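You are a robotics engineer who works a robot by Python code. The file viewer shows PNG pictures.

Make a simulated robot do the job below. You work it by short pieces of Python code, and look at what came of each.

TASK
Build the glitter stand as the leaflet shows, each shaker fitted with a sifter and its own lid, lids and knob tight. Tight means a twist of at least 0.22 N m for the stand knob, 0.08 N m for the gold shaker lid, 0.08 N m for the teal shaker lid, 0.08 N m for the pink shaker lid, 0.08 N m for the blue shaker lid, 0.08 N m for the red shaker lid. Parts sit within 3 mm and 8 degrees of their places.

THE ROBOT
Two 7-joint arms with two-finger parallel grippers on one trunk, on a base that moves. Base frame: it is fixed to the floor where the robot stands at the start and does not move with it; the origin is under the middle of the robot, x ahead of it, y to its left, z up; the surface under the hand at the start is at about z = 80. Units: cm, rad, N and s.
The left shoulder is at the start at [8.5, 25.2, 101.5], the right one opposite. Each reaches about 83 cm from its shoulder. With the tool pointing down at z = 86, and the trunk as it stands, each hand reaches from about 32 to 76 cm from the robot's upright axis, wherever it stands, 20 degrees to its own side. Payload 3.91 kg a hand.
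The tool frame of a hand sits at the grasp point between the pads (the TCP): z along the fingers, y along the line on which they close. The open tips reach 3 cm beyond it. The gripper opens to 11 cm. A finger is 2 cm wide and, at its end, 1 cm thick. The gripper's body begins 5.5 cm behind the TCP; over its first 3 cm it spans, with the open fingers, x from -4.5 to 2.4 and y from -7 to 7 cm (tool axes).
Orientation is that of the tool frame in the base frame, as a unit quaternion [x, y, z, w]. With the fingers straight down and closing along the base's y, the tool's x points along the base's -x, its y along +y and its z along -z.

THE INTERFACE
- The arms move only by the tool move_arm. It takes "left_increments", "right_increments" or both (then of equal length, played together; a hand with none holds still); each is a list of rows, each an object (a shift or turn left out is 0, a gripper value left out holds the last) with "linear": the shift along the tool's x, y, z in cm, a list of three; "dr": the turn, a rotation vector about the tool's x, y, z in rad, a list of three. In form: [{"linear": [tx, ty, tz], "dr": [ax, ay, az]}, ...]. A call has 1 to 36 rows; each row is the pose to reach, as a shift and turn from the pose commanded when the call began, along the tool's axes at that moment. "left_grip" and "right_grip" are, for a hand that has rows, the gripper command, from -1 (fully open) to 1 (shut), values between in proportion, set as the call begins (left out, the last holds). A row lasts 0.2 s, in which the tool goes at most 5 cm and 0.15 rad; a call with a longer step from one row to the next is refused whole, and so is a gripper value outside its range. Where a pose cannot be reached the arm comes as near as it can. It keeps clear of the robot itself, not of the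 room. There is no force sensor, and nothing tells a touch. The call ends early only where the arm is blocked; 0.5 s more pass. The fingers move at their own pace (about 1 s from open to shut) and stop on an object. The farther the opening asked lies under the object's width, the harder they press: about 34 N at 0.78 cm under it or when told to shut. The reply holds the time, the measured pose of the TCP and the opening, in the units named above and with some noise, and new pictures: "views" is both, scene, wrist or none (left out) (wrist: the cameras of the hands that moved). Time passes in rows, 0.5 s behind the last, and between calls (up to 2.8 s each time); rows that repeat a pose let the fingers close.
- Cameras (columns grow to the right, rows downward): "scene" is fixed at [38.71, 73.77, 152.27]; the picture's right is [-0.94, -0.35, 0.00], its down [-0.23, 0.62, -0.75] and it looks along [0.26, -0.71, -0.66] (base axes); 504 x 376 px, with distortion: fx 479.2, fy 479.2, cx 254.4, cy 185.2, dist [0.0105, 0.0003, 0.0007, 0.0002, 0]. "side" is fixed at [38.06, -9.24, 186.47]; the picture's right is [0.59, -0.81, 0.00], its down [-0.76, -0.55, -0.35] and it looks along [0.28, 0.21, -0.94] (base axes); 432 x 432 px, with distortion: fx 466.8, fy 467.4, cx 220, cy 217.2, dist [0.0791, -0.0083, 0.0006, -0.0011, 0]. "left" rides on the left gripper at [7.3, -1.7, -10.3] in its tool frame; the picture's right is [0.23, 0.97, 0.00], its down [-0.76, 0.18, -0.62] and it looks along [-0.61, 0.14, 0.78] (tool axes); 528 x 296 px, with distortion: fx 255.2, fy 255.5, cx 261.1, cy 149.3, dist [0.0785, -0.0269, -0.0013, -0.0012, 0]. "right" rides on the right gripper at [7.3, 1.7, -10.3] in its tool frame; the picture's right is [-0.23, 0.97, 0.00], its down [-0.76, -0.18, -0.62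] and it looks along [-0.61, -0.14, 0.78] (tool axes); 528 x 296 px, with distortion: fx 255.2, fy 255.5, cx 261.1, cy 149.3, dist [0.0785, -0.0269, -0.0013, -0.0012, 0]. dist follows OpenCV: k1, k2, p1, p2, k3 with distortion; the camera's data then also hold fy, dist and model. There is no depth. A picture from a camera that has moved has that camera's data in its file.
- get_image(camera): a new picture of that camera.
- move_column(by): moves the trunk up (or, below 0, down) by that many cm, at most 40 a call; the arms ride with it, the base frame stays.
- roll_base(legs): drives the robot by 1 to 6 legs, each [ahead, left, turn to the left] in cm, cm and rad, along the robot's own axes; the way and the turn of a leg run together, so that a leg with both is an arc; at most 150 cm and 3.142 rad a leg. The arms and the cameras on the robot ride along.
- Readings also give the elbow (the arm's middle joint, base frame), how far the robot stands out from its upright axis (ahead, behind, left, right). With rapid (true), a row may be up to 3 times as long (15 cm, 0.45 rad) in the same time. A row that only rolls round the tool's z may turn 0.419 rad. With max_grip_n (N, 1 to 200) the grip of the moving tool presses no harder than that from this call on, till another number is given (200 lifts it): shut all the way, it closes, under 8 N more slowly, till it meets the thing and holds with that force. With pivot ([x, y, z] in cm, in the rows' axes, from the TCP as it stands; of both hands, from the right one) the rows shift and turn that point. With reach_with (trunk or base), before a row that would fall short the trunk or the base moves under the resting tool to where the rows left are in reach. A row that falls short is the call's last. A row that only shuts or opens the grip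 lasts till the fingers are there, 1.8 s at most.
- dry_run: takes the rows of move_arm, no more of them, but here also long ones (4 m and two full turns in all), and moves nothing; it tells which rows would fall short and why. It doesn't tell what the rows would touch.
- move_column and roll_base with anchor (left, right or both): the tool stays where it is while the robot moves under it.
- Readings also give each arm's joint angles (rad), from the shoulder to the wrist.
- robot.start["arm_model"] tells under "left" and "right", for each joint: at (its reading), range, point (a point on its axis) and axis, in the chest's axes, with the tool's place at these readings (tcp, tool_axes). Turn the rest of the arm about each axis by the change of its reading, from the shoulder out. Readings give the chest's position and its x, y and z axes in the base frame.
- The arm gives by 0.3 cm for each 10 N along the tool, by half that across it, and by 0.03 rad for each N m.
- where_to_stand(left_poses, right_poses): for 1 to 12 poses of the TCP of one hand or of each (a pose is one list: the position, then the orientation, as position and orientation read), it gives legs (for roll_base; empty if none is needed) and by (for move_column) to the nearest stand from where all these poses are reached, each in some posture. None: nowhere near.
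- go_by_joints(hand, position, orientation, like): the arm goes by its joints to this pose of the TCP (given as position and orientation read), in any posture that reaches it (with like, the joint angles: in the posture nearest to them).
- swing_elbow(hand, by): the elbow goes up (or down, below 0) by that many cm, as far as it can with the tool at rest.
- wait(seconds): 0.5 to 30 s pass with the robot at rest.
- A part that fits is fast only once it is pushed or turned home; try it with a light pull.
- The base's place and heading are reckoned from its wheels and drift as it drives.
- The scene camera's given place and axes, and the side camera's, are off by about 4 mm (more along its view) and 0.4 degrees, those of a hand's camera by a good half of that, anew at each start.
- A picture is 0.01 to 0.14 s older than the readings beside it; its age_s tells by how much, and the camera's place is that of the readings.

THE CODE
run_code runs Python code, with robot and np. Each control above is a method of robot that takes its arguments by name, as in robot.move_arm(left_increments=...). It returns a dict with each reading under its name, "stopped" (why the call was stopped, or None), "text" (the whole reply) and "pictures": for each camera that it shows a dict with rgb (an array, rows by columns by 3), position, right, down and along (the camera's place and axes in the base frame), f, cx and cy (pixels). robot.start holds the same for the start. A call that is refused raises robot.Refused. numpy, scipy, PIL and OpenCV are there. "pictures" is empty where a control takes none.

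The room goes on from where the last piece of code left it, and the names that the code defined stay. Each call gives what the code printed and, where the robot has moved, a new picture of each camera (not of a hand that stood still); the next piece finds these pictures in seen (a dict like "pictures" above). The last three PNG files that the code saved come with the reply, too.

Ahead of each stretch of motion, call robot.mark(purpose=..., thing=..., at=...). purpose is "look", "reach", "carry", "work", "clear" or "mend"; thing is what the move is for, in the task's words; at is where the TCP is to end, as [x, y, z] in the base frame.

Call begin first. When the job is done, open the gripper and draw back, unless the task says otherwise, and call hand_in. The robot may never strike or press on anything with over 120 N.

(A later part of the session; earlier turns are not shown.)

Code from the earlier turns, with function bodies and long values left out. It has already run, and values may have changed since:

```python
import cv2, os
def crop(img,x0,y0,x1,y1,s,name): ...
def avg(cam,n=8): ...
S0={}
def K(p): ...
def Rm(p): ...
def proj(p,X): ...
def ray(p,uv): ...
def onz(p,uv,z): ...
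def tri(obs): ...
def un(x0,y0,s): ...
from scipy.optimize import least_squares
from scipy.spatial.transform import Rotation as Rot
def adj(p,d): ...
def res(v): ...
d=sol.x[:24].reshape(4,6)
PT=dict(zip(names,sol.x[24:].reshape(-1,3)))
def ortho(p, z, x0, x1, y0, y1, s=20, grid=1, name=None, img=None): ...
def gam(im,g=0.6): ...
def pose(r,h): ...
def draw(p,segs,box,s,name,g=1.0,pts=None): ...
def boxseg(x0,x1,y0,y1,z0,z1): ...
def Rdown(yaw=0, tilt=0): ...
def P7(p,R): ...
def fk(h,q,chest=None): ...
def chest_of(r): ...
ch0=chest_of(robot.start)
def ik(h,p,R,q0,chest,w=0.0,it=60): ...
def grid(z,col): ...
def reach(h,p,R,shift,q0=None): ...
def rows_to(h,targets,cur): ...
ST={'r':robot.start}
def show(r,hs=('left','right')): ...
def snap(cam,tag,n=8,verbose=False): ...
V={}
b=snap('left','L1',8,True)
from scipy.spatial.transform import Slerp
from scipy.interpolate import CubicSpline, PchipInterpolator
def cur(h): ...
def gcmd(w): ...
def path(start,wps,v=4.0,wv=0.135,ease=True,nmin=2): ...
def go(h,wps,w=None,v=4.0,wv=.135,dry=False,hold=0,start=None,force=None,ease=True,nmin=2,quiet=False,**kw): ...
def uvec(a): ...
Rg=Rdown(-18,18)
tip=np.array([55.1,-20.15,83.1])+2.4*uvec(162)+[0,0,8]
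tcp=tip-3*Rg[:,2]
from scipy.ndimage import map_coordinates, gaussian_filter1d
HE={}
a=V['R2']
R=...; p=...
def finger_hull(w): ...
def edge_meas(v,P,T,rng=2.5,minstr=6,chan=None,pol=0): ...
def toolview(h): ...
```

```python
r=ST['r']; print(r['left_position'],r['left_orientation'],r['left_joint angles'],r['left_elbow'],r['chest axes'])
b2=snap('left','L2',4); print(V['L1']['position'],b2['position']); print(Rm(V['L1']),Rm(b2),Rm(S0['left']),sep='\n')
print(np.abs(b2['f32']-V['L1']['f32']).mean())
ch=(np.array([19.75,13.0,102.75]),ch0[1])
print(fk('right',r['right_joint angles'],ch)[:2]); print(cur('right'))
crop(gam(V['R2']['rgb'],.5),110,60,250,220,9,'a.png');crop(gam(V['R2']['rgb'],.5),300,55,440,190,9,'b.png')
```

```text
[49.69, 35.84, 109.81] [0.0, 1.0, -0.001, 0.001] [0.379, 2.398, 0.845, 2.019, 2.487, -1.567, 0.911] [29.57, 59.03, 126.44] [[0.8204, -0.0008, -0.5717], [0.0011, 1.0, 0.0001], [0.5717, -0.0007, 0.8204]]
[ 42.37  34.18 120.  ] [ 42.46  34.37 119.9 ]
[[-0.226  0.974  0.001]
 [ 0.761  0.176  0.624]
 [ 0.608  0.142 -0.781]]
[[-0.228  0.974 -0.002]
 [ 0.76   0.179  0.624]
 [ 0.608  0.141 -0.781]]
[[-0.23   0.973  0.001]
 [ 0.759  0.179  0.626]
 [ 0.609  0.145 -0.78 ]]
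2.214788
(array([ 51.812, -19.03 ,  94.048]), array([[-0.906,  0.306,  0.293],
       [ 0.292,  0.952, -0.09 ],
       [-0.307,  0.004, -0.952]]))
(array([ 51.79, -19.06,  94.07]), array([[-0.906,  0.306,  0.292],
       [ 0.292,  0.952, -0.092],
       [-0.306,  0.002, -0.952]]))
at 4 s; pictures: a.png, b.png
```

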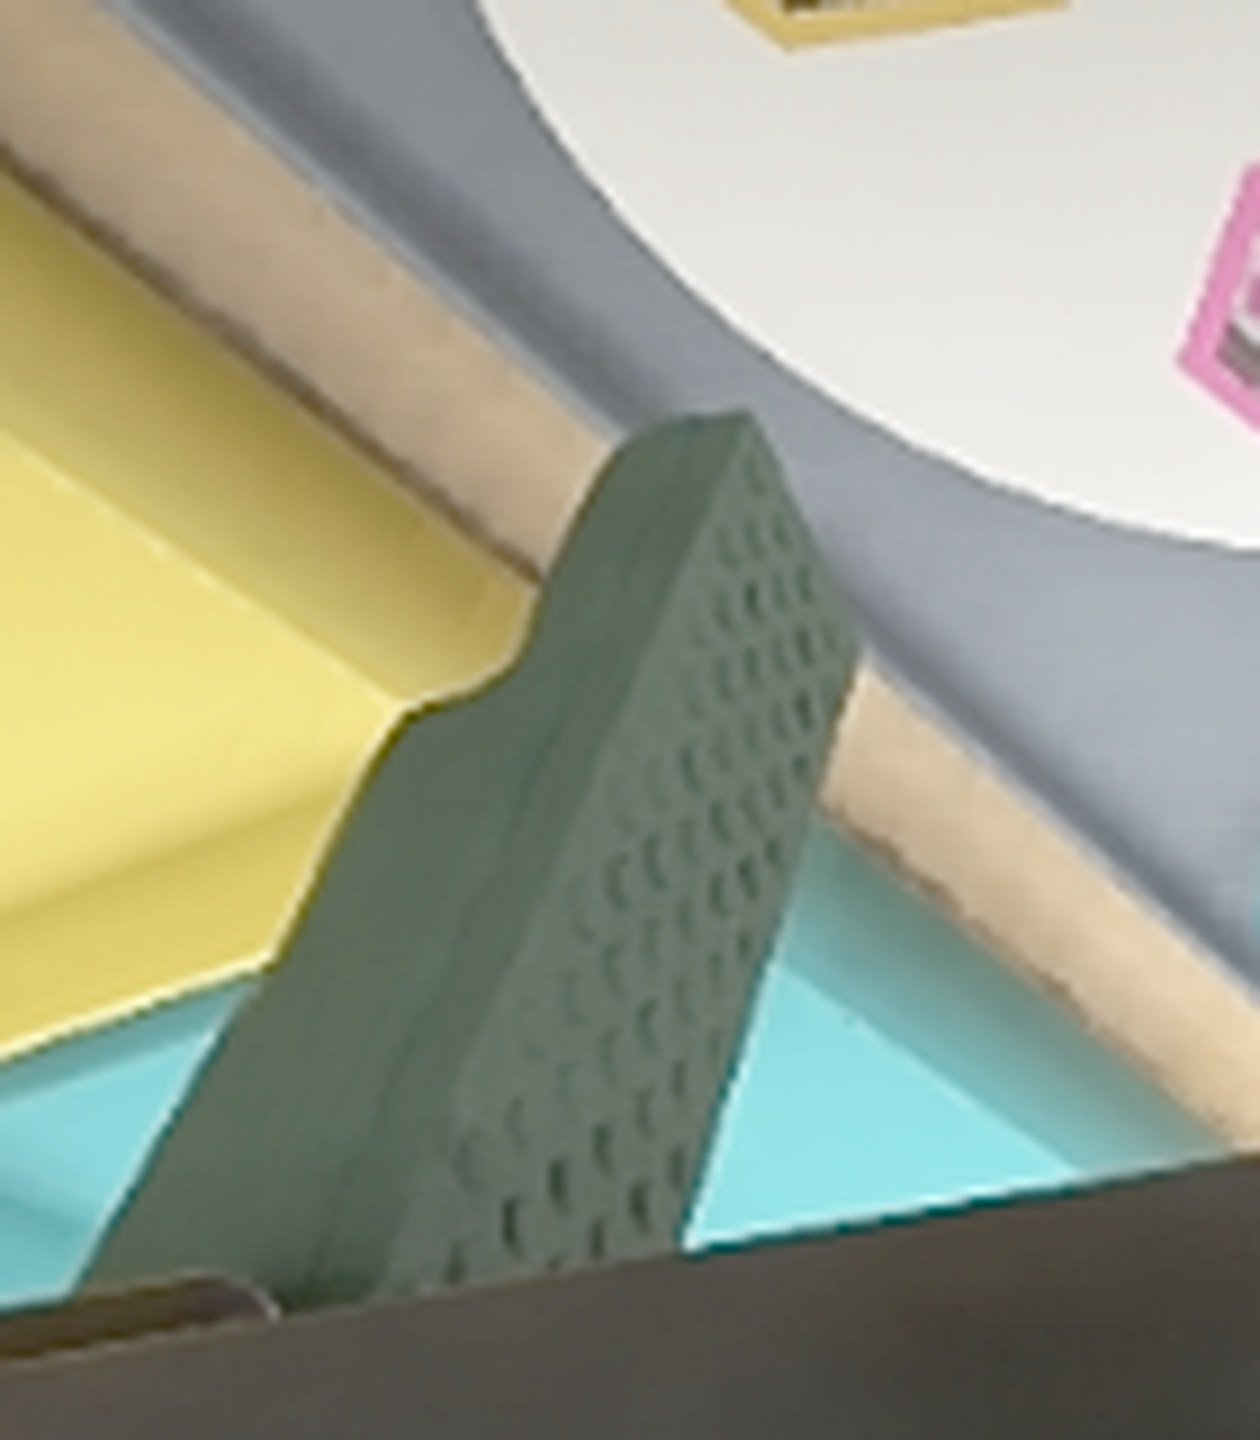

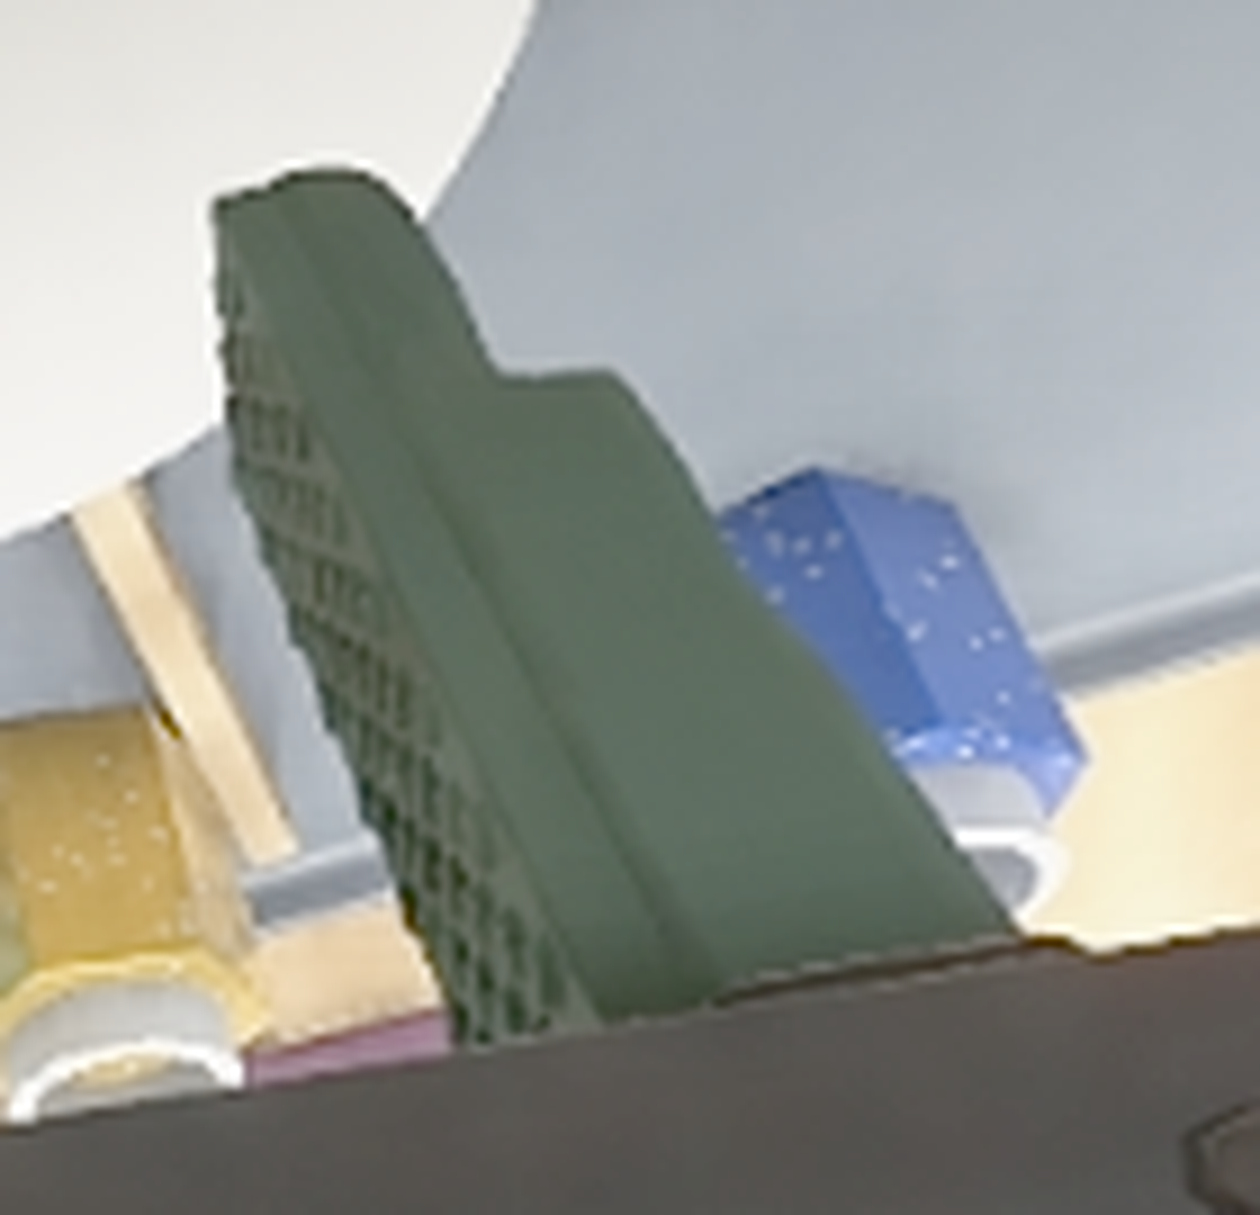

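```python
def orth(M):
    u,s,vt=np.linalg.svd(M); return u@vt
HEg={'right':(np.array([7.34,1.96,-10.25]),orth(np.array([[-0.228,0.9735,-0.001],[-0.7615,-0.1785,-0.623],[-0.607,-0.142,0.782]]))),
     'left':(np.array([7.24,-1.62,-10.24]),orth(np.array([[0.228,0.974,-0.002],[-0.761,0.177,-0.624],[-0.608,0.143,0.781]])))}
CH={'c':(np.array([19.8,13.0,102.72]),ch0[1])}
def fused(r,h,cam=None):
    p,R=pose(r,h)
    P,Rt,pts,_=fk(h,r[h+'_joint angles'],(np.array(r['chest position']),orth(.5*np.array(r['chest axes']).T+.5*CH['c'][1])))
    Pf=P+np.array(r[h+'_elbow'])-pts[3]+ELOFF[h]
    ps=[p,Pf]; Rs=[R,Rt]
    if cam is not None:
        Rc=Rm(cam).T@HEg[h][1]; Rs.append(Rc)
    Rf=orth(np.mean(Rs,0))
    if cam is not None: ps.append(cam['position']-Rf@HEg[h][0])
    return np.mean(ps,0),Rf,np.array(ps)
ELOFF={'left':np.zeros(3),'right':np.zeros(3)}
for h in('left','right'): print(fused(robot.start,h,S0[h])[2]); print(fused(ST['r'],h,V['R2' if h=='right' else 'L2'])[2])
PAR={};PRI={}
def par(n,val,sig=None):
    val=np.atleast_1d(np.array(val,float)); PAR[n]=val.copy()
    PRI[n]=(val.copy(),np.ones_like(val)*(1e3 if sig is None else np.array(sig,float)))
for h in HEg: par('he_'+h,np.zeros(6),[.25]*3+[.004]*3)
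par('cam_scene',d[0],[.3,.3,.6,.005,.005,.005]);PRI['cam_scene'][0][:]=0
par('cam_side',d[1],[.3,.3,.6,.005,.005,.005]);PRI['cam_side'][0][:]=0
def camof(v,P=None,tool=False):
    P=P or PAR
    if v['cam'] in('scene','side'): return adj(v,P['cam_'+v['cam']])
    h=v['cam']; q=dict(v); q['position']=HEg[h][0]; q['right'],q['down'],q['along']=HEg[h][1]
    q=adj(q,P['he_'+h])
    if tool: return q
    tp,tR=toolof(v,P)
    q['position']=tp+tR@q['position']; q['right'],q['down'],q['along']=Rm(q)@tR.T
    return q
def toolof(v,P=None):
    n=(P or PAR)['n_'+v['tag']]
    return v['tp']+n[:3],Rot.from_rotvec(n[3:]).as_matrix()@v['tR']
def setmask(v):
    q=camof(v,tool=True); m=np.zeros(v['rgb'].shape[:2],np.uint8)
    for hl in finger_hull(v['w']):
        hl=hl.copy(); hl[:,2]=np.maximum(hl[:,2],-4.5)
        cv2.fillConvexPoly(m,cv2.convexHull(np.round(proj(q,hl)).astype(np.int32)),1)
    v['fmask']=m.copy()>0
    e=proj(q,np.array([[2.4,y,-5.5] for y in np.linspace(-7.5,7.5,15)]))
    b=np.zeros_like(m); cv2.fillPoly(b,[np.round(np.r_[e,[[600,e[-1,1]],[600,400],[-100,400],[-100,e[0,1]]]]).astype(np.int32)],1)
    b=cv2.dilate(b,np.ones((7,7))); v['bmask']=b>0
    v['mask']=(cv2.dilate(m,np.ones((3,3)))|b)>0
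def reg(v,r=None,sig=(.05,.001),tp=None):
    h=v['cam']
    if tp is None: v['tp'],v['tR'],_=fused(r or ST['r'],h,v)
    else: v['tp'],v['tR']=tp
    if r is not None: v['w']=r[h+'_grip_width']
    par('n_'+v['tag'],np.zeros(6),[sig[0]]*3+[sig[1]]*3); setmask(v)
for h in('left','right'):
    S0[h]['tag']=h+'0'; reg(S0[h],robot.start,(.25,.003))
reg(V['R2']); reg(V['L2'])
reg(V['R1'],tp=(np.array([53.31,-2.76,115.1]),Rdown()),sig=(.06,.002))
def line(a,b,n=8,m=.12):
    a=np.array(a,float);b=np.array(b,float); u=np.linspace(m,1-m,n)[:,None]
    return a+(b-a)*u,np.tile((b-a)/np.linalg.norm(b-a),(n,1))
def fit(items,free,rngs=(3,2,1.2),sig=.2,verbose=True):
    """items: (view, fn(P,cam)->list of (pts,tan,opts), in_tool_frame)"""
    sizes=[len(PAR[n]) for n in free]; idx=np.r_[0,np.cumsum(sizes)]
    def unpack(x):
        Q=dict(PAR)
        for n,a,b in zip(free,idx,idx[1:]): Q[n]=x[a:b]
        return Q
    mu=np.concatenate([PRI[n][0] for n in free]); sg=np.concatenate([PRI[n][1] for n in free])
    for rg in rngs:
        M=[]
        for it in items:
            v,fn=it[:2]; tl=len(it)>2 and it[2]
            c=camof(v,tool=tl); ms=[]
            for cv_ in fn(PAR,c):
                o=cv_[2] if len(cv_)>2 else {}
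                cc=dict(c)
                if o.get('nomask'): cc['mask']=v['bmask']
                uv,n,ok=edge_meas(cc,cv_[0],cv_[1],min(rg,o.get('rng',99)),o.get('minstr',6),o.get('chan'),o.get('pol',0))
                if 'vis' in o: ok&=o['vis']
                if 'occ' in v and not o.get('noocc'): ok&=~v['occ'](c,cv_[0])
                ms.append((uv,n,ok,np.full(len(ok),o.get('w',1.))))
            M.append([np.concatenate(a) for a in zip(*ms)])
        def res(x,parts=False):
            Q=unpack(x); out=[]
            for it,(uv,n,ok,w) in zip(items,M):
                c=camof(it[0],Q,len(it)>2 and it[2])
                Pp=np.concatenate([cv_[0] for cv_ in it[1](Q,c)])
                e=((proj(c,Pp[ok])-uv[ok])*n[ok]).sum(1) if ok.any() else np.zeros(0)
                if parts: out.append(e); continue
                s_=sig*max(1,rg/1.5); z=e/s_
                out.append(np.sign(z)*np.sqrt(2*np.log1p(z*z/2))*w[ok]*.5)
            return out if parts else np.concatenate(out+[(x-mu)/sg])
        sol=least_squares(res,np.concatenate([PAR[n] for n in free]),x_scale='jac',max_nfev=12)
        Q=unpack(sol.x)
        for n in free: PAR[n]=Q[n].copy()
    for it,m,e in zip(items,M,res(sol.x,True)):
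        it[0]['lastpts']=m[0][m[2]]
        if verbose and len(e): print(f"   {it[0].get('tag')}: n={len(e)} med|e|={np.median(np.abs(e)):.2f} >0.6:{np.mean(np.abs(e)>.6):.2f}")
    sd=np.sqrt(np.diag(np.linalg.pinv(sol.jac.T@sol.jac)))
    if verbose:
        for n,a,b in zip(free,idx,idx[1:]): print('  ',n,PAR[n],'+-',sd[a:b])
def over(v,fns,box,s,name,tool=False,g=.8,pts=False):
    c=camof(v,tool=tool); segs=[]
    for fn in fns:
        for cv_ in fn(PAR,c):
            vis=cv_[2].get('vis',np.ones(len(cv_[0]),bool)) if len(cv_)>2 else np.ones(len(cv_[0]),bool)
            for P_,T_,k in zip(cv_[0],cv_[1],vis):
                if k: segs.append(np.array([P_-.06*T_,P_+.06*T_]))
    draw(c,segs,box,s,name,g,v.get('lastpts') if pts else None)
par('fing',[1.0,3.0,0.0],[.1,.03,.05]); par('body',[2.4,-5.5],[.05,.05])
def fingers(w):
    def fn(P,c):
        a,zt,dw=P['fing']; o=[]
        for s in(1,-1):
            y=s*(w/2+dw)
            o.append(line([-a,y,zt],[a,y,zt],6)+({'nomask':1},))
            o.append(line([-a,y,zt],[-a,y,-1.5],12)+({'nomask':1},))
            o.append(line([a,y,zt],[a,y,zt-2.5],6)+({'nomask':1,'minstr':2,'w':.6},))
            o.append(line([a,y,zt],[a,y+s*.35,zt],2,.3)+({'nomask':1},))
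        return o
    return fn
over(V['R2'],[fingers(7.31)],(130,50,400,220),5,'a.png',tool=True,g=.5)
over(S0['left'],[fingers(11.01)],(90,50,420,230),4,'b.png',tool=True,g=.5)
```

```text
[[ 36.64   23.02  109.73 ]
 [ 36.871  22.894 109.848]
 [ 36.612  22.869 109.77 ]]
[[ 49.69   35.84  109.81 ]
 [ 49.885  35.872 109.74 ]
 [ 49.713  35.974 109.667]]
[[ 40.35  -15.65  115.05 ]
 [ 40.118 -15.583 115.247]
 [ 40.339 -15.624 115.12 ]]
[[ 51.79  -19.06   94.07 ]
 [ 51.633 -19.191  94.032]
 [ 51.914 -19.083  93.98 ]]
at 4 s; pictures: a.png, b.png
```

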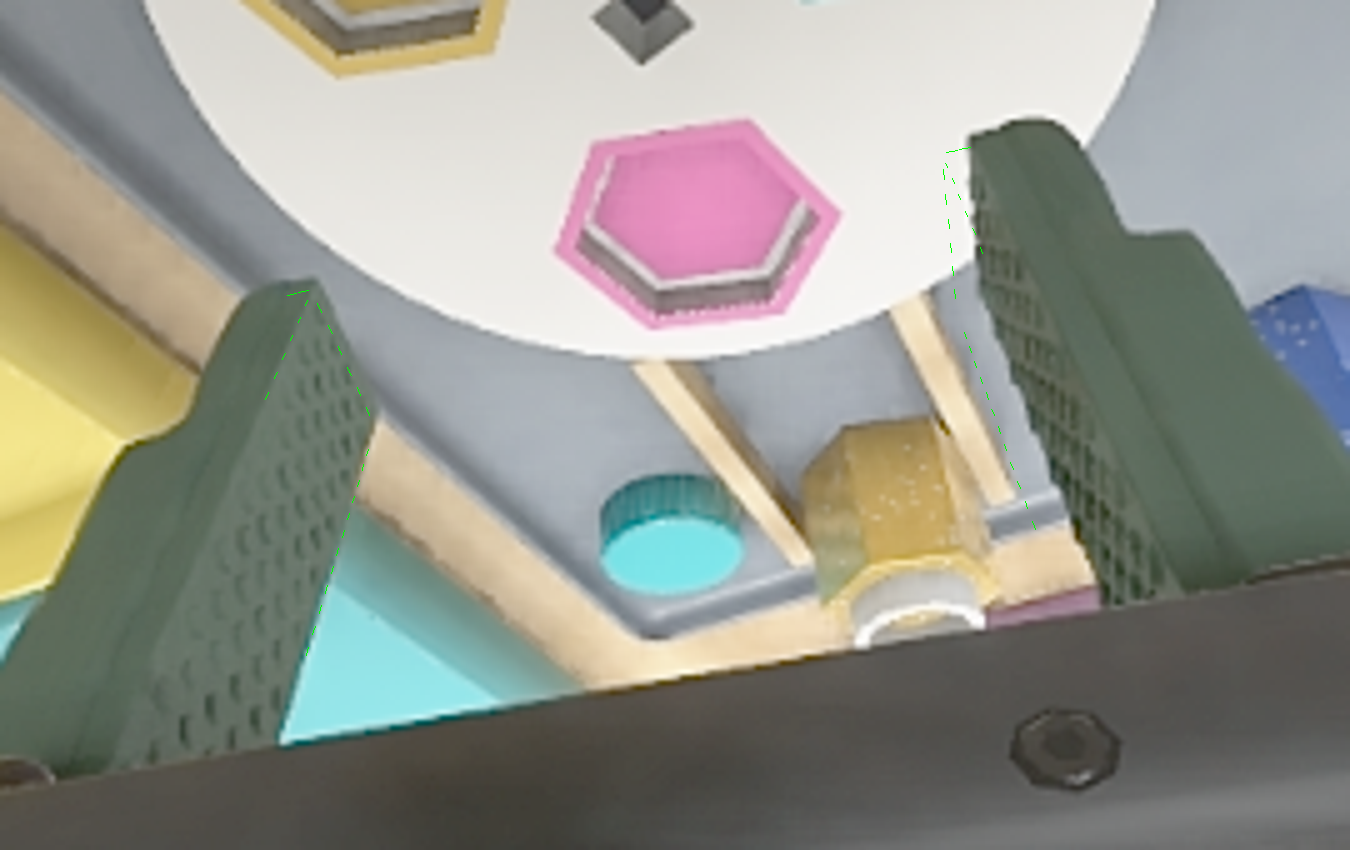

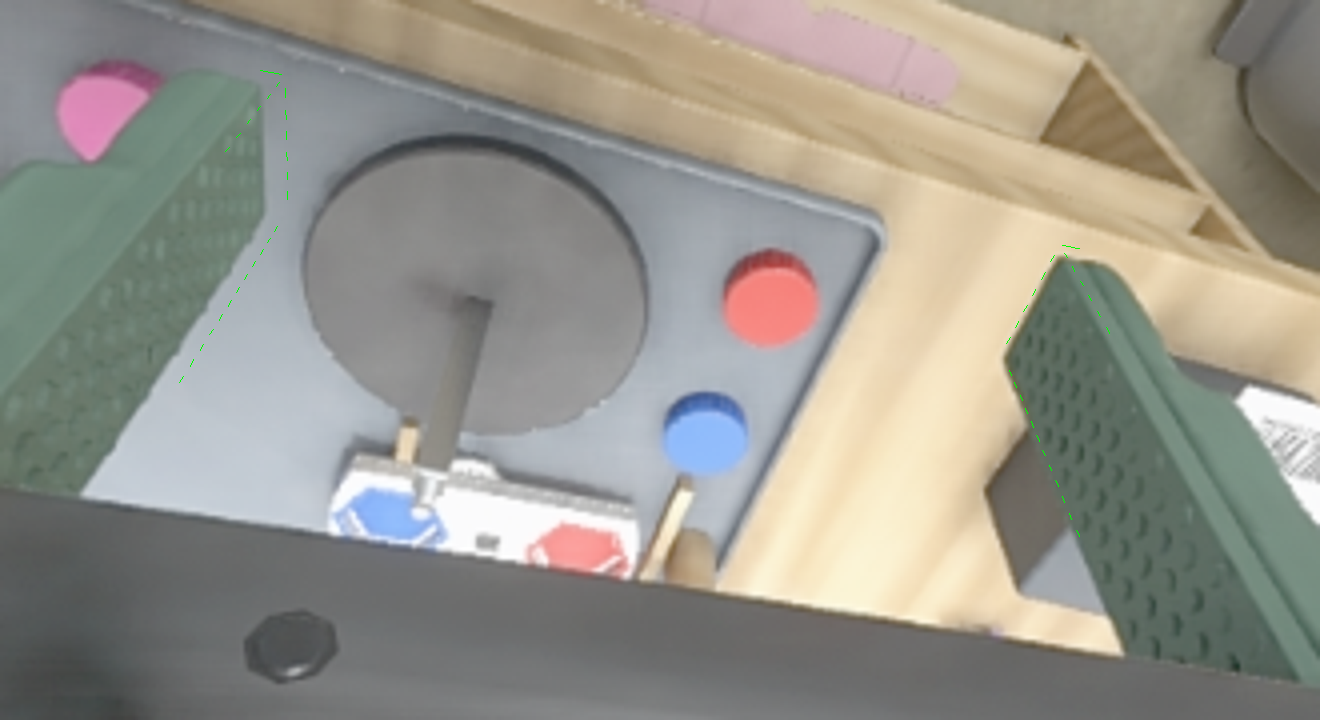

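```python
ELOFF['left']=np.array([-.2,.04,-.05]); ELOFF['right']=np.array([.2,.03,-.07])
for h in('left','right'): reg(S0[h],robot.start,(.25,.003))
reg(V['R2']); reg(V['L2'])
a_=un(130,50,5); b_=un(90,50,4)
cs=[(V['R2'],7.31,[a_(314,279),a_(379,415),a_(970,136),a_(977,275)]),(S0['left'],11.01,[b_(263,83),b_(265,212),b_(1060,256),b_(1006,360)])]
PRI['fing'][1][:]=[.1,.02,.3]
def rs(x):
    Q=dict(PAR); Q['he_right']=x[:6]; Q['he_left']=x[6:12]; a,zt,dw=x[12:]; o=[]
    for v,w,uv in cs:
        o+=list(((proj(camof(v,Q,True),[[a,-w/2-dw,zt],[-a,-w/2-dw,zt],[a,w/2+dw,zt],[-a,w/2+dw,zt]])-uv)/.4).ravel())
    return np.r_[o,x[:12]/np.tile(PRI['he_left'][1],2),(x[12:]-PRI['fing'][0])/PRI['fing'][1]]
s_=least_squares(rs,np.r_[np.zeros(12),1,3,0]); print(s_.x,s_.fun)
PAR['he_right']=s_.x[:6];PAR['he_left']=s_.x[6:12];PAR['fing']=s_.x[12:]
def bodyedge(P,c):
    return [line([P['body'][0],-5,P['body'][1]],[P['body'][0],5,P['body'][1]],20,0)+({'w':.7},)]
FI=[(V[t],fingers(V[t]['w']),True) for t in('right0','left0','R1','R2','L2')]
fit(FI,['he_right','he_left','fing'],(2,1.2))
for t in('right0','left0','R1','R2','L2'): setmask(V[t])
for h,t in(('right','R2'),('left','L2')): print(camof(V[t],tool=True)['position'])
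over(V['R2'],[fingers(7.31)],(130,50,400,220),5,'a.png',tool=True,g=.5)
over(S0['left'],[fingers(11.01)],(90,50,420,230),4,'b.png',tool=True,g=.5)
# finger side profile
def onplane(c,uv,n,dd):
    dr=ray(c,uv); n=np.array(n,float); t=(dd-c['position']@n)/(dr@n); return c['position']+dr*t[:,None]
c=camof(V['R2'],tool=True); b_=un(300,55,9)
print(onplane(c,[b_(*p) for p in [(215,200),(270,186),(325,167),(385,180),(425,220),(465,300),(500,375),(612,370),(680,455),(745,570),(830,665),(1020,935),(715,1000),(590,1020)]],[1,0,0],PAR['fing'][0])-[0,7.31/2,0])
```

```text
[-0.161  0.228 -0.096  0.001  0.001 -0.009  0.109 -0.089  0.056 -0.002 -0.001  0.001  0.946  3.001  0.153] [ 1.009  0.743 -1.347 -2.661 -1.391 -1.82   1.693  3.793 -0.725  0.377  0.69  -0.376  0.346  0.746 -0.218 -0.877 -0.645  0.913 -0.385  0.19   0.131 -2.228
  0.435 -0.355  0.224 -0.38  -0.261  0.155 -0.542  0.038  0.511]
   right0: n=49 med|e|=0.06 >0.6:0.00
   left0: n=47 med|e|=0.07 >0.6:0.02
   R1: n=50 med|e|=0.06 >0.6:0.00
   R2: n=50 med|e|=0.13 >0.6:0.04
   L2: n=51 med|e|=0.10 >0.6:0.00
   he_right [-0.132  0.189  0.167 -0.     0.002 -0.001] +- [0.032 0.041 0.045 0.003 0.002 0.001]
   he_left [ 0.129 -0.145  0.215  0.    -0.002 -0.001] +- [0.041 0.042 0.042 0.003 0.003 0.001]
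   fing [0.97  2.998 0.063] +- [0.005 0.02  0.014]
[  7.125   1.774 -10.237]
[ 7.249 -1.49  -9.982]
[[ 0.97   0.079  2.903]
 [ 0.97   0.401  2.921]
 [ 0.97   0.735  3.005]
 [ 0.97   0.996  2.658]
 [ 0.97   1.069  2.059]
 [ 0.97   1.024  1.07 ]
 [ 0.97   0.976  0.248]
 [ 0.97   1.449  0.073]
 [ 0.97   1.48  -0.784]
 [ 0.97   1.421 -1.755]
 [ 0.97   1.48  -2.495]
 [ 0.97   1.464 -4.14 ]
 [ 0.97   0.46  -4.219]
 [ 0.97   0.047 -4.22 ]]
at 4 s; pictures: a.png, b.png
```

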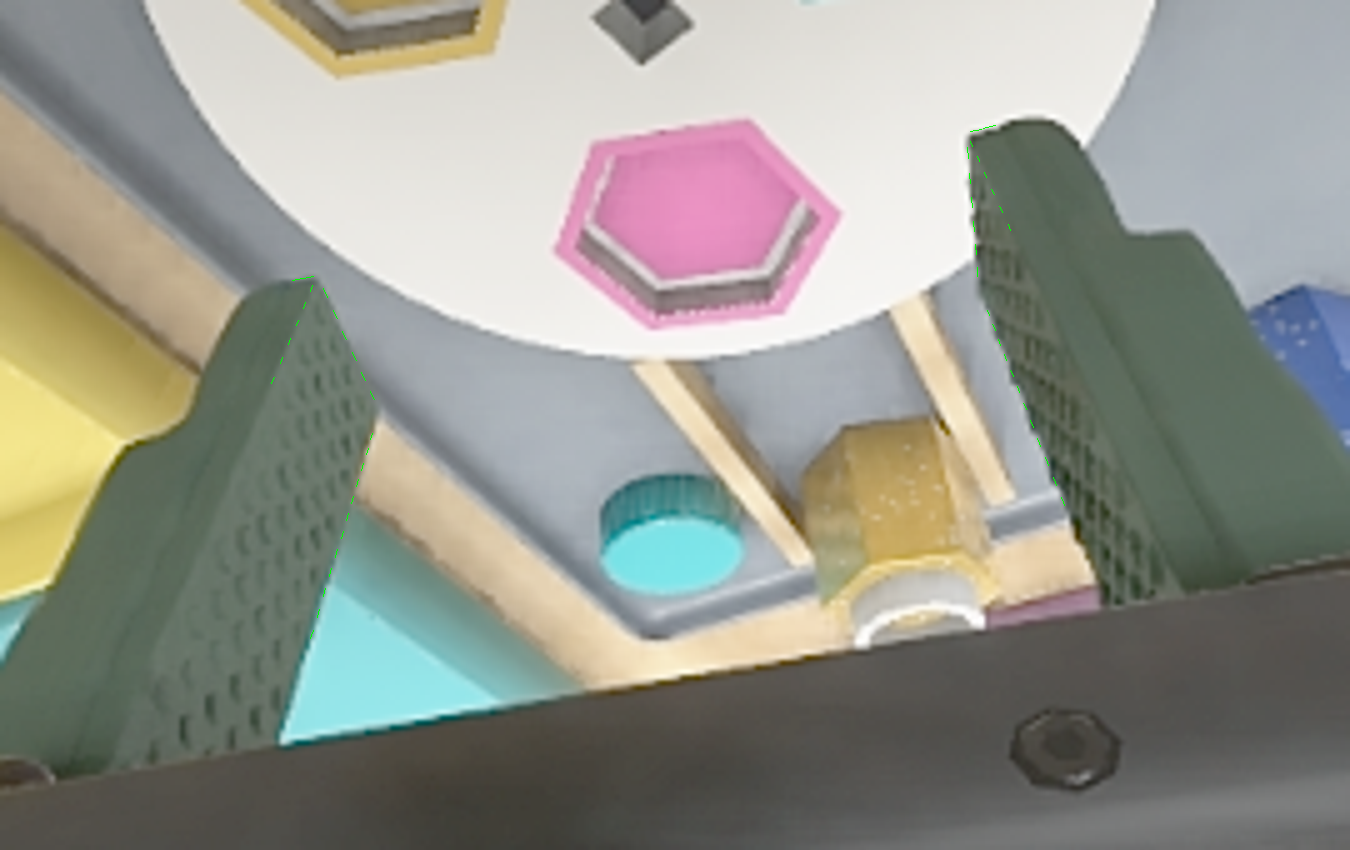

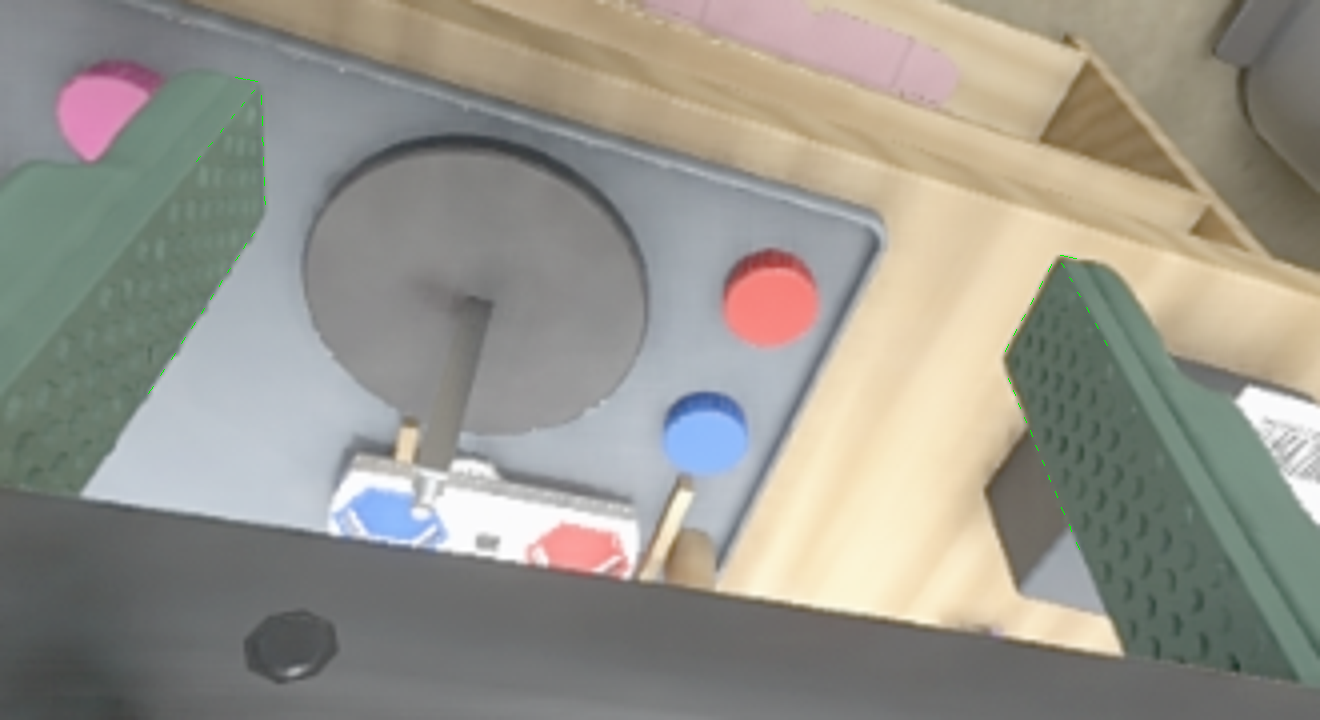

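```python
def frame(p):  # x,y,z,yaw(deg),rx,ry(deg)
    R=Rot.from_euler('z',p[3],degrees=True).as_matrix() if len(p)>3 else np.eye(3)
    if len(p)>4: R=Rot.from_rotvec(np.radians([p[4],p[5],0])).as_matrix()@R
    return np.array(p[:3]),R
def xf(F,c,o=None):
    return (c[0]@F[1].T+F[0],c[1]@F[1].T,o or {})
def circ(r,z,n=36,c=(0,0)):
    a=np.linspace(0,2*np.pi,n,endpoint=False)+.03
    return np.c_[c[0]+r*np.cos(a),c[1]+r*np.sin(a),np.full(n,z)],np.c_[-np.sin(a),np.cos(a),0*a]
def poly(ap,z,k=6,c=(0,0),a0=0,n=5,m=.18):
    an=np.radians(a0)+np.repeat(np.arange(k),n)*2*np.pi/k; u=np.tile(np.linspace(-1+2*m,1-2*m,n),k)*ap*np.tan(np.pi/k)
    N=np.c_[np.cos(an),np.sin(an),0*an]; T=np.c_[-np.sin(an),np.cos(an),0*an]
    return N*ap+T*u[:,None]+[c[0],c[1],z],T
def facing(cv_,c,F):
    # True where the outward normal of a ccw curve faces the camera
    N=np.cross(cv_[1],F[1][:,2]); d_=c['position']-cv_[0]; return (N*d_).sum(1)/np.linalg.norm(d_,axis=1)
def tier(name,full=False):
    def fn(P,c):
        F=frame(P[name]); R_,rp,ao,hh=P['tierdim']; o=[]
        k=xf(F,circ(R_,0,48)); k[2]['vis']=facing(k,c,F)<-.02; o.append(k)
        for a in(0,120,240): o.append(xf(F,poly(ao,0,6,rp*uvec(a)[:2])))
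        o.append(xf(F,poly(hh,0,4,n=3,m=.25),{'rng':2}))
        return o
    return fn
par('tier',[55.1,-20.15,83.1,102,0,0],[1,1,1,10,2,2]); par('tierdim',[8.3,4.8,2.5,.58],[.3]*4)
def sil(F,c,r,z0,z1,n=5):
    d_=F[1].T@(c['position']-F[0]); a=np.arctan2(d_[1],d_[0]); b=np.arccos(min(1,r/np.hypot(d_[0],d_[1])))
    return [xf(F,line([r*np.cos(a+s*b),r*np.sin(a+s*b),z0],[r*np.cos(a+s*b),r*np.sin(a+s*b),z1],n)) for s in(1,-1)]
def prism(F,c,ap,k,z0,z1,n=8,a0=0,inner=True):
    # vertical edges of a k-gon prism
    o=[]; d_=F[1].T@(c['position']-F[0])
    for i in range(k):
        a=np.radians(a0)+(i+.5)*2*np.pi/k; p=ap/np.cos(np.pi/k)*np.array([np.cos(a),np.sin(a)])
        f=[np.dot([np.cos(a+s*np.pi/k),np.sin(a+s*np.pi/k)],d_[:2]-p)>0 for s in(1,-1)]
        vis=(f[0]!=f[1]) or (inner and f[0] and f[1])
        o.append(xf(F,line([*p,z0],[*p,z1],n,.08),{'vis':np.full(n,vis),'minstr':4}))
    return o
def stand(P,c,basevis=True,z0=0):
    F=frame(P['stand']); Rb,hw,H,rs_,Hs=P['standdim']; o=[]
    if basevis:
        k=xf(F,circ(Rb,0,48)); k[2].update(vis=facing(k,c,F)<-.02,minstr=4); o.append(k)
    o+=prism(F,c,hw,4,z0+.3,H-.2,12,inner=False)
    o.append(xf(F,circ(rs_,Hs,10),{'rng':1.5,'w':.6}))
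    return o
par('stand',[55.6,18.3,81.7,-3],[1,1,1,15]); par('standdim',[7.4,.5,11.8,.3,12.95],[.3,.1,.5,.1,.5])
def lid(name):
    def fn(P,c):
        p=P[name]; F=frame([p[0],p[1],P['floor'][0]+P['liddim'][1]])
        k=xf(F,circ(P['liddim'][0],0,28)); k[2]['vis']=facing(k,c,F)<0
        k2=xf(F,circ(P['liddim'][0],-P['liddim'][1],28)); k2[2].update(vis=facing(k2,c,F)>.25,w=.6)
        return [k,k2]
    return fn
par('floor',[80.6],.5); par('liddim',[2.05,1.7],[.2,.4])
for k in('bluelid','redlid','teallid','goldlid','pinklid'): par(k,PT[k][:2],1)
def neck(name):
    def fn(P,c):
        p=P[name]; F=frame([p[0],p[1],P['floor'][0]+P['shdim'][0]]); ro,ri=P['shdim'][1:3]
        k=xf(F,circ(ro,0,24),{'rng':1.6}); k[2]['vis']=facing(k,c,F)<0
        return [k,xf(F,circ(ri,0,24),{'rng':1.6})]
    return fn
par('shdim',[5.75,1.75,1.4,2.05,4.6],[.4,.2,.2,.2,.4])
for k in('pink','teal','red','blue','gold'): par(k,list(PT[k][:2])+[0],[1,1,40])
for c in('scene','side'): S0[c]['tag']=c+'0'
over(V['R2'],[tier('tier'),lid('teallid'),neck('gold')],(130,0,430,200),5,'a.png')
over(V['L2'],[stand,lid('redlid'),lid('bluelid'),neck('pink')],(0,0,280,190),5,'b.png')
over(V['R1'],[tier('tier'),stand,neck('red'),neck('teal'),neck('blue'),neck('gold')],(80,0,528,200),3,'c.png')
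```

```text
at 4 s; pictures: a.png, b.png, c.png
```

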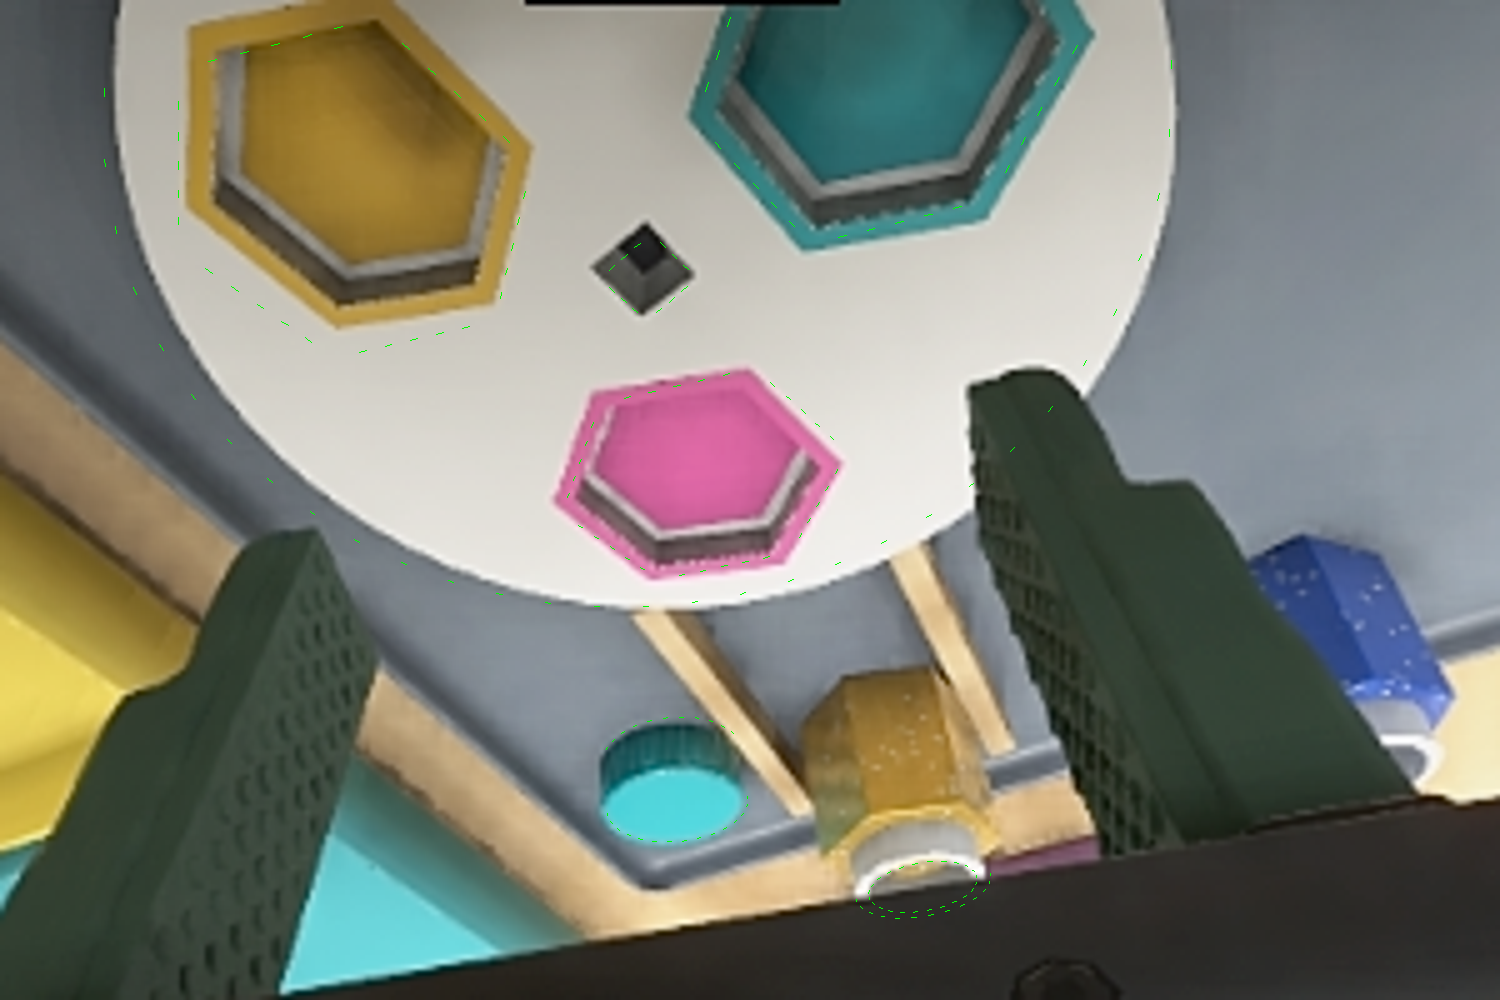

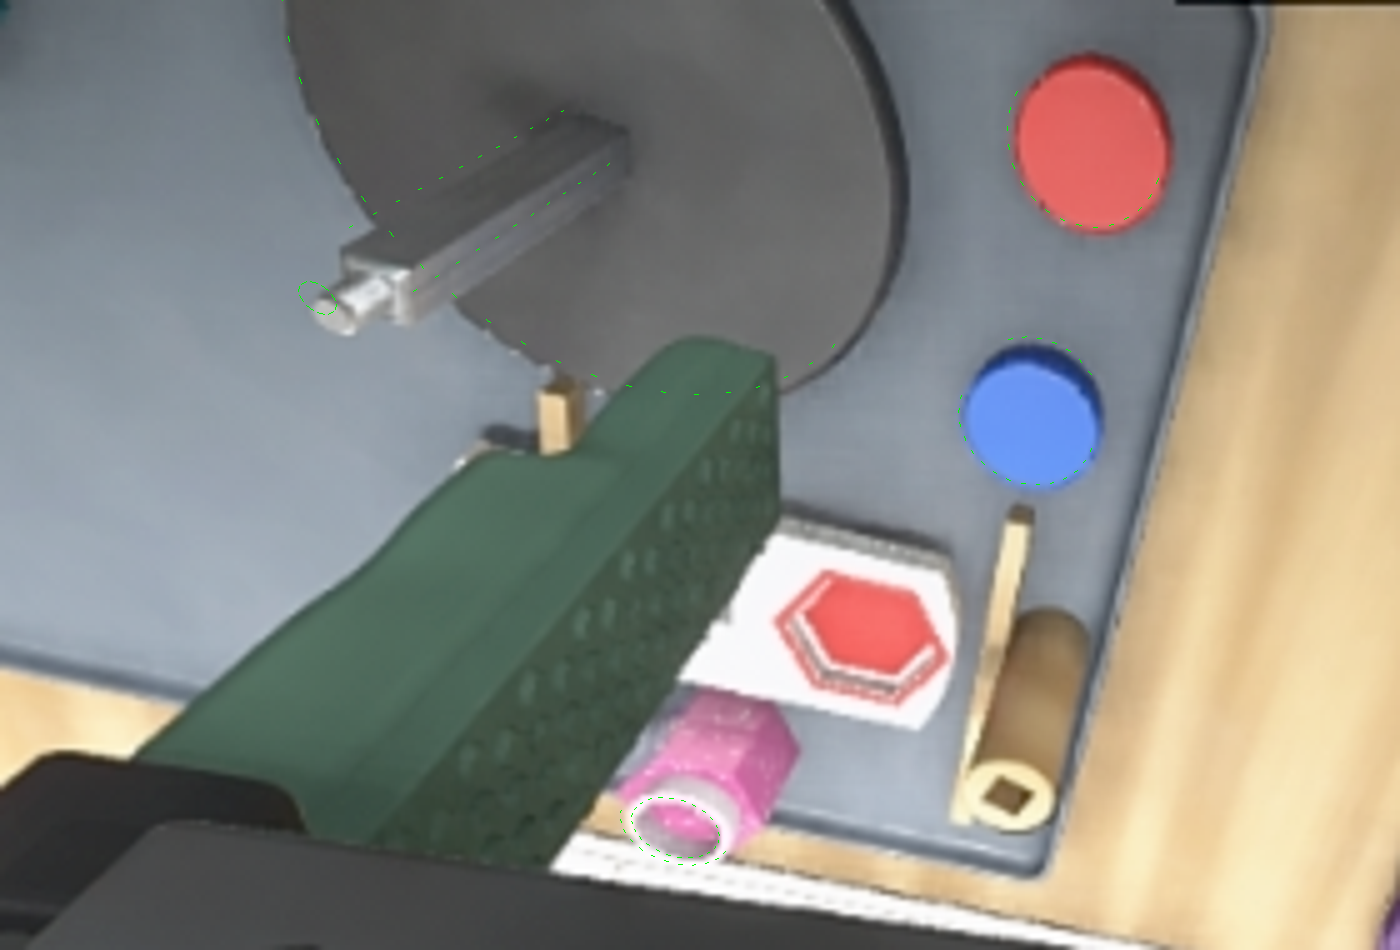

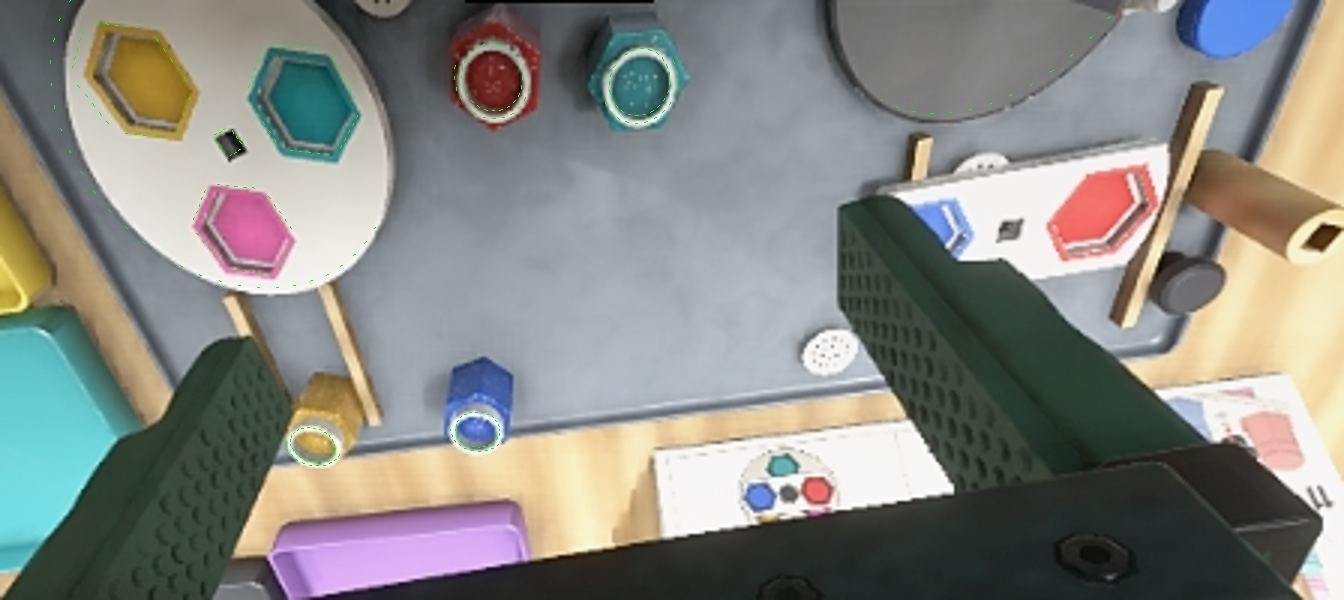

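```python
def tcorners(P,name='tier'):
    F=frame(P[name]); R_,rp,ao,hh=P['tierdim']
    return np.array([rp*uvec(a)+ao/np.cos(np.pi/6)*uvec(30+60*k) for a in(0,120,240) for k in range(6)])@F[1].T+F[0]
cl={'R2':[un(130,0,5)(*p) for p in [(190,27),(186,203),(339,327),(494,302),(533,149),(688,116),(806,252),(988,219),(1096,35),(594,393),(750,368),(843,463),(783,563),(651,580),(554,498)]],
'right0':[un(200,20,8)(*p) for p in [(203,423),(334,433),(394,554),(326,660),(195,645),(135,524),(578,471),(712,487),(761,606),(678,704),(550,694),(500,577),(372,744),(490,756),(543,859),(469,941),(352,931),(304,831)]],
'scene0':[un(280,115,12)(*p) for p in [(272,262),(355,203),(478,226),(555,305),(478,366),(350,345),(670,330),(745,272),(890,297),(965,378),(890,436),(745,412),(452,490),(530,428),(675,450),(750,540),(678,603),(525,578)]]}
def ptfit(cl,fn,free,sig=.4):
    sizes=[len(PAR[n]) for n in free]; idx=np.r_[0,np.cumsum(sizes)]
    mu=np.concatenate([PRI[n][0] for n in free]); sg=np.concatenate([PRI[n][1] for n in free])
    def unpack(x):
        Q=dict(PAR)
        for n,a,b in zip(free,idx,idx[1:]): Q[n]=x[a:b]
        return Q
    for it in range(2):
        asg={t:np.linalg.norm(proj(camof(V[t]),fn(PAR))[None]-np.array(u)[:,None],axis=2).argmin(1) for t,u in cl.items()}
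        def rs(x):
            Q=unpack(x); X=fn(Q)
            return np.r_[np.concatenate([((proj(camof(V[t],Q),X[asg[t]])-np.array(u))/sig).ravel() for t,u in cl.items()]),(x-mu)/sg]
        s_=least_squares(rs,np.concatenate([PAR[n] for n in free]),loss='soft_l1'); Q=unpack(s_.x)
        for n in free: PAR[n]=Q[n].copy()
    print('rms px',sig*np.sqrt(np.mean(s_.fun[:-len(mu)]**2)),{n:PAR[n] for n in free})
PRI['tier'][1][4:]=10
ptfit(cl,tcorners,['tier','tierdim','n_right0','n_R2'])
fit([(V[t],tier('tier')) for t in('R2','R1','right0','scene0')],['tier','tierdim','n_right0','n_R2','n_R1'],(2,1.2))
over(V['R2'],[tier('tier')],(130,0,430,200),5,'a.png')
```

```text
rms px 0.37620000790475194 {'tier': array([ 55.099, -20.253,  82.766, 101.315,   4.529,  -4.592]), 'tierdim': array([8.3  , 4.785, 2.537, 0.58 ]), 'n_right0': array([ 0.028,  0.025, -0.144,  0.001,  0.001,  0.   ]), 'n_R2': array([-0.056, -0.007,  0.013, -0.   ,  0.   ,  0.   ])}
   R2: n=110 med|e|=0.08 >0.6:0.00
   R1: n=126 med|e|=0.09 >0.6:0.00
   right0: n=131 med|e|=0.06 >0.6:0.00
   scene0: n=127 med|e|=0.11 >0.6:0.02
   tier [ 55.151 -20.249  82.719 101.351   4.579  -4.675] +- [0.019 0.051 0.042 0.084 0.112 0.108]
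   tierdim [8.366 4.781 2.54  0.625] +- [0.018 0.01  0.006 0.009]
   n_right0 [-0.041  0.086 -0.112  0.001 -0.    -0.001] +- [0.09  0.099 0.099 0.003 0.003 0.002]
   n_R2 [-0.002  0.016 -0.025  0.     0.     0.   ] +- [0.025 0.042 0.03  0.001 0.001 0.001]
   n_R1 [-0.075 -0.006 -0.014  0.     0.003 -0.001] +- [0.046 0.046 0.053 0.001 0.001 0.002]
at 4 s; pictures: a.png
```

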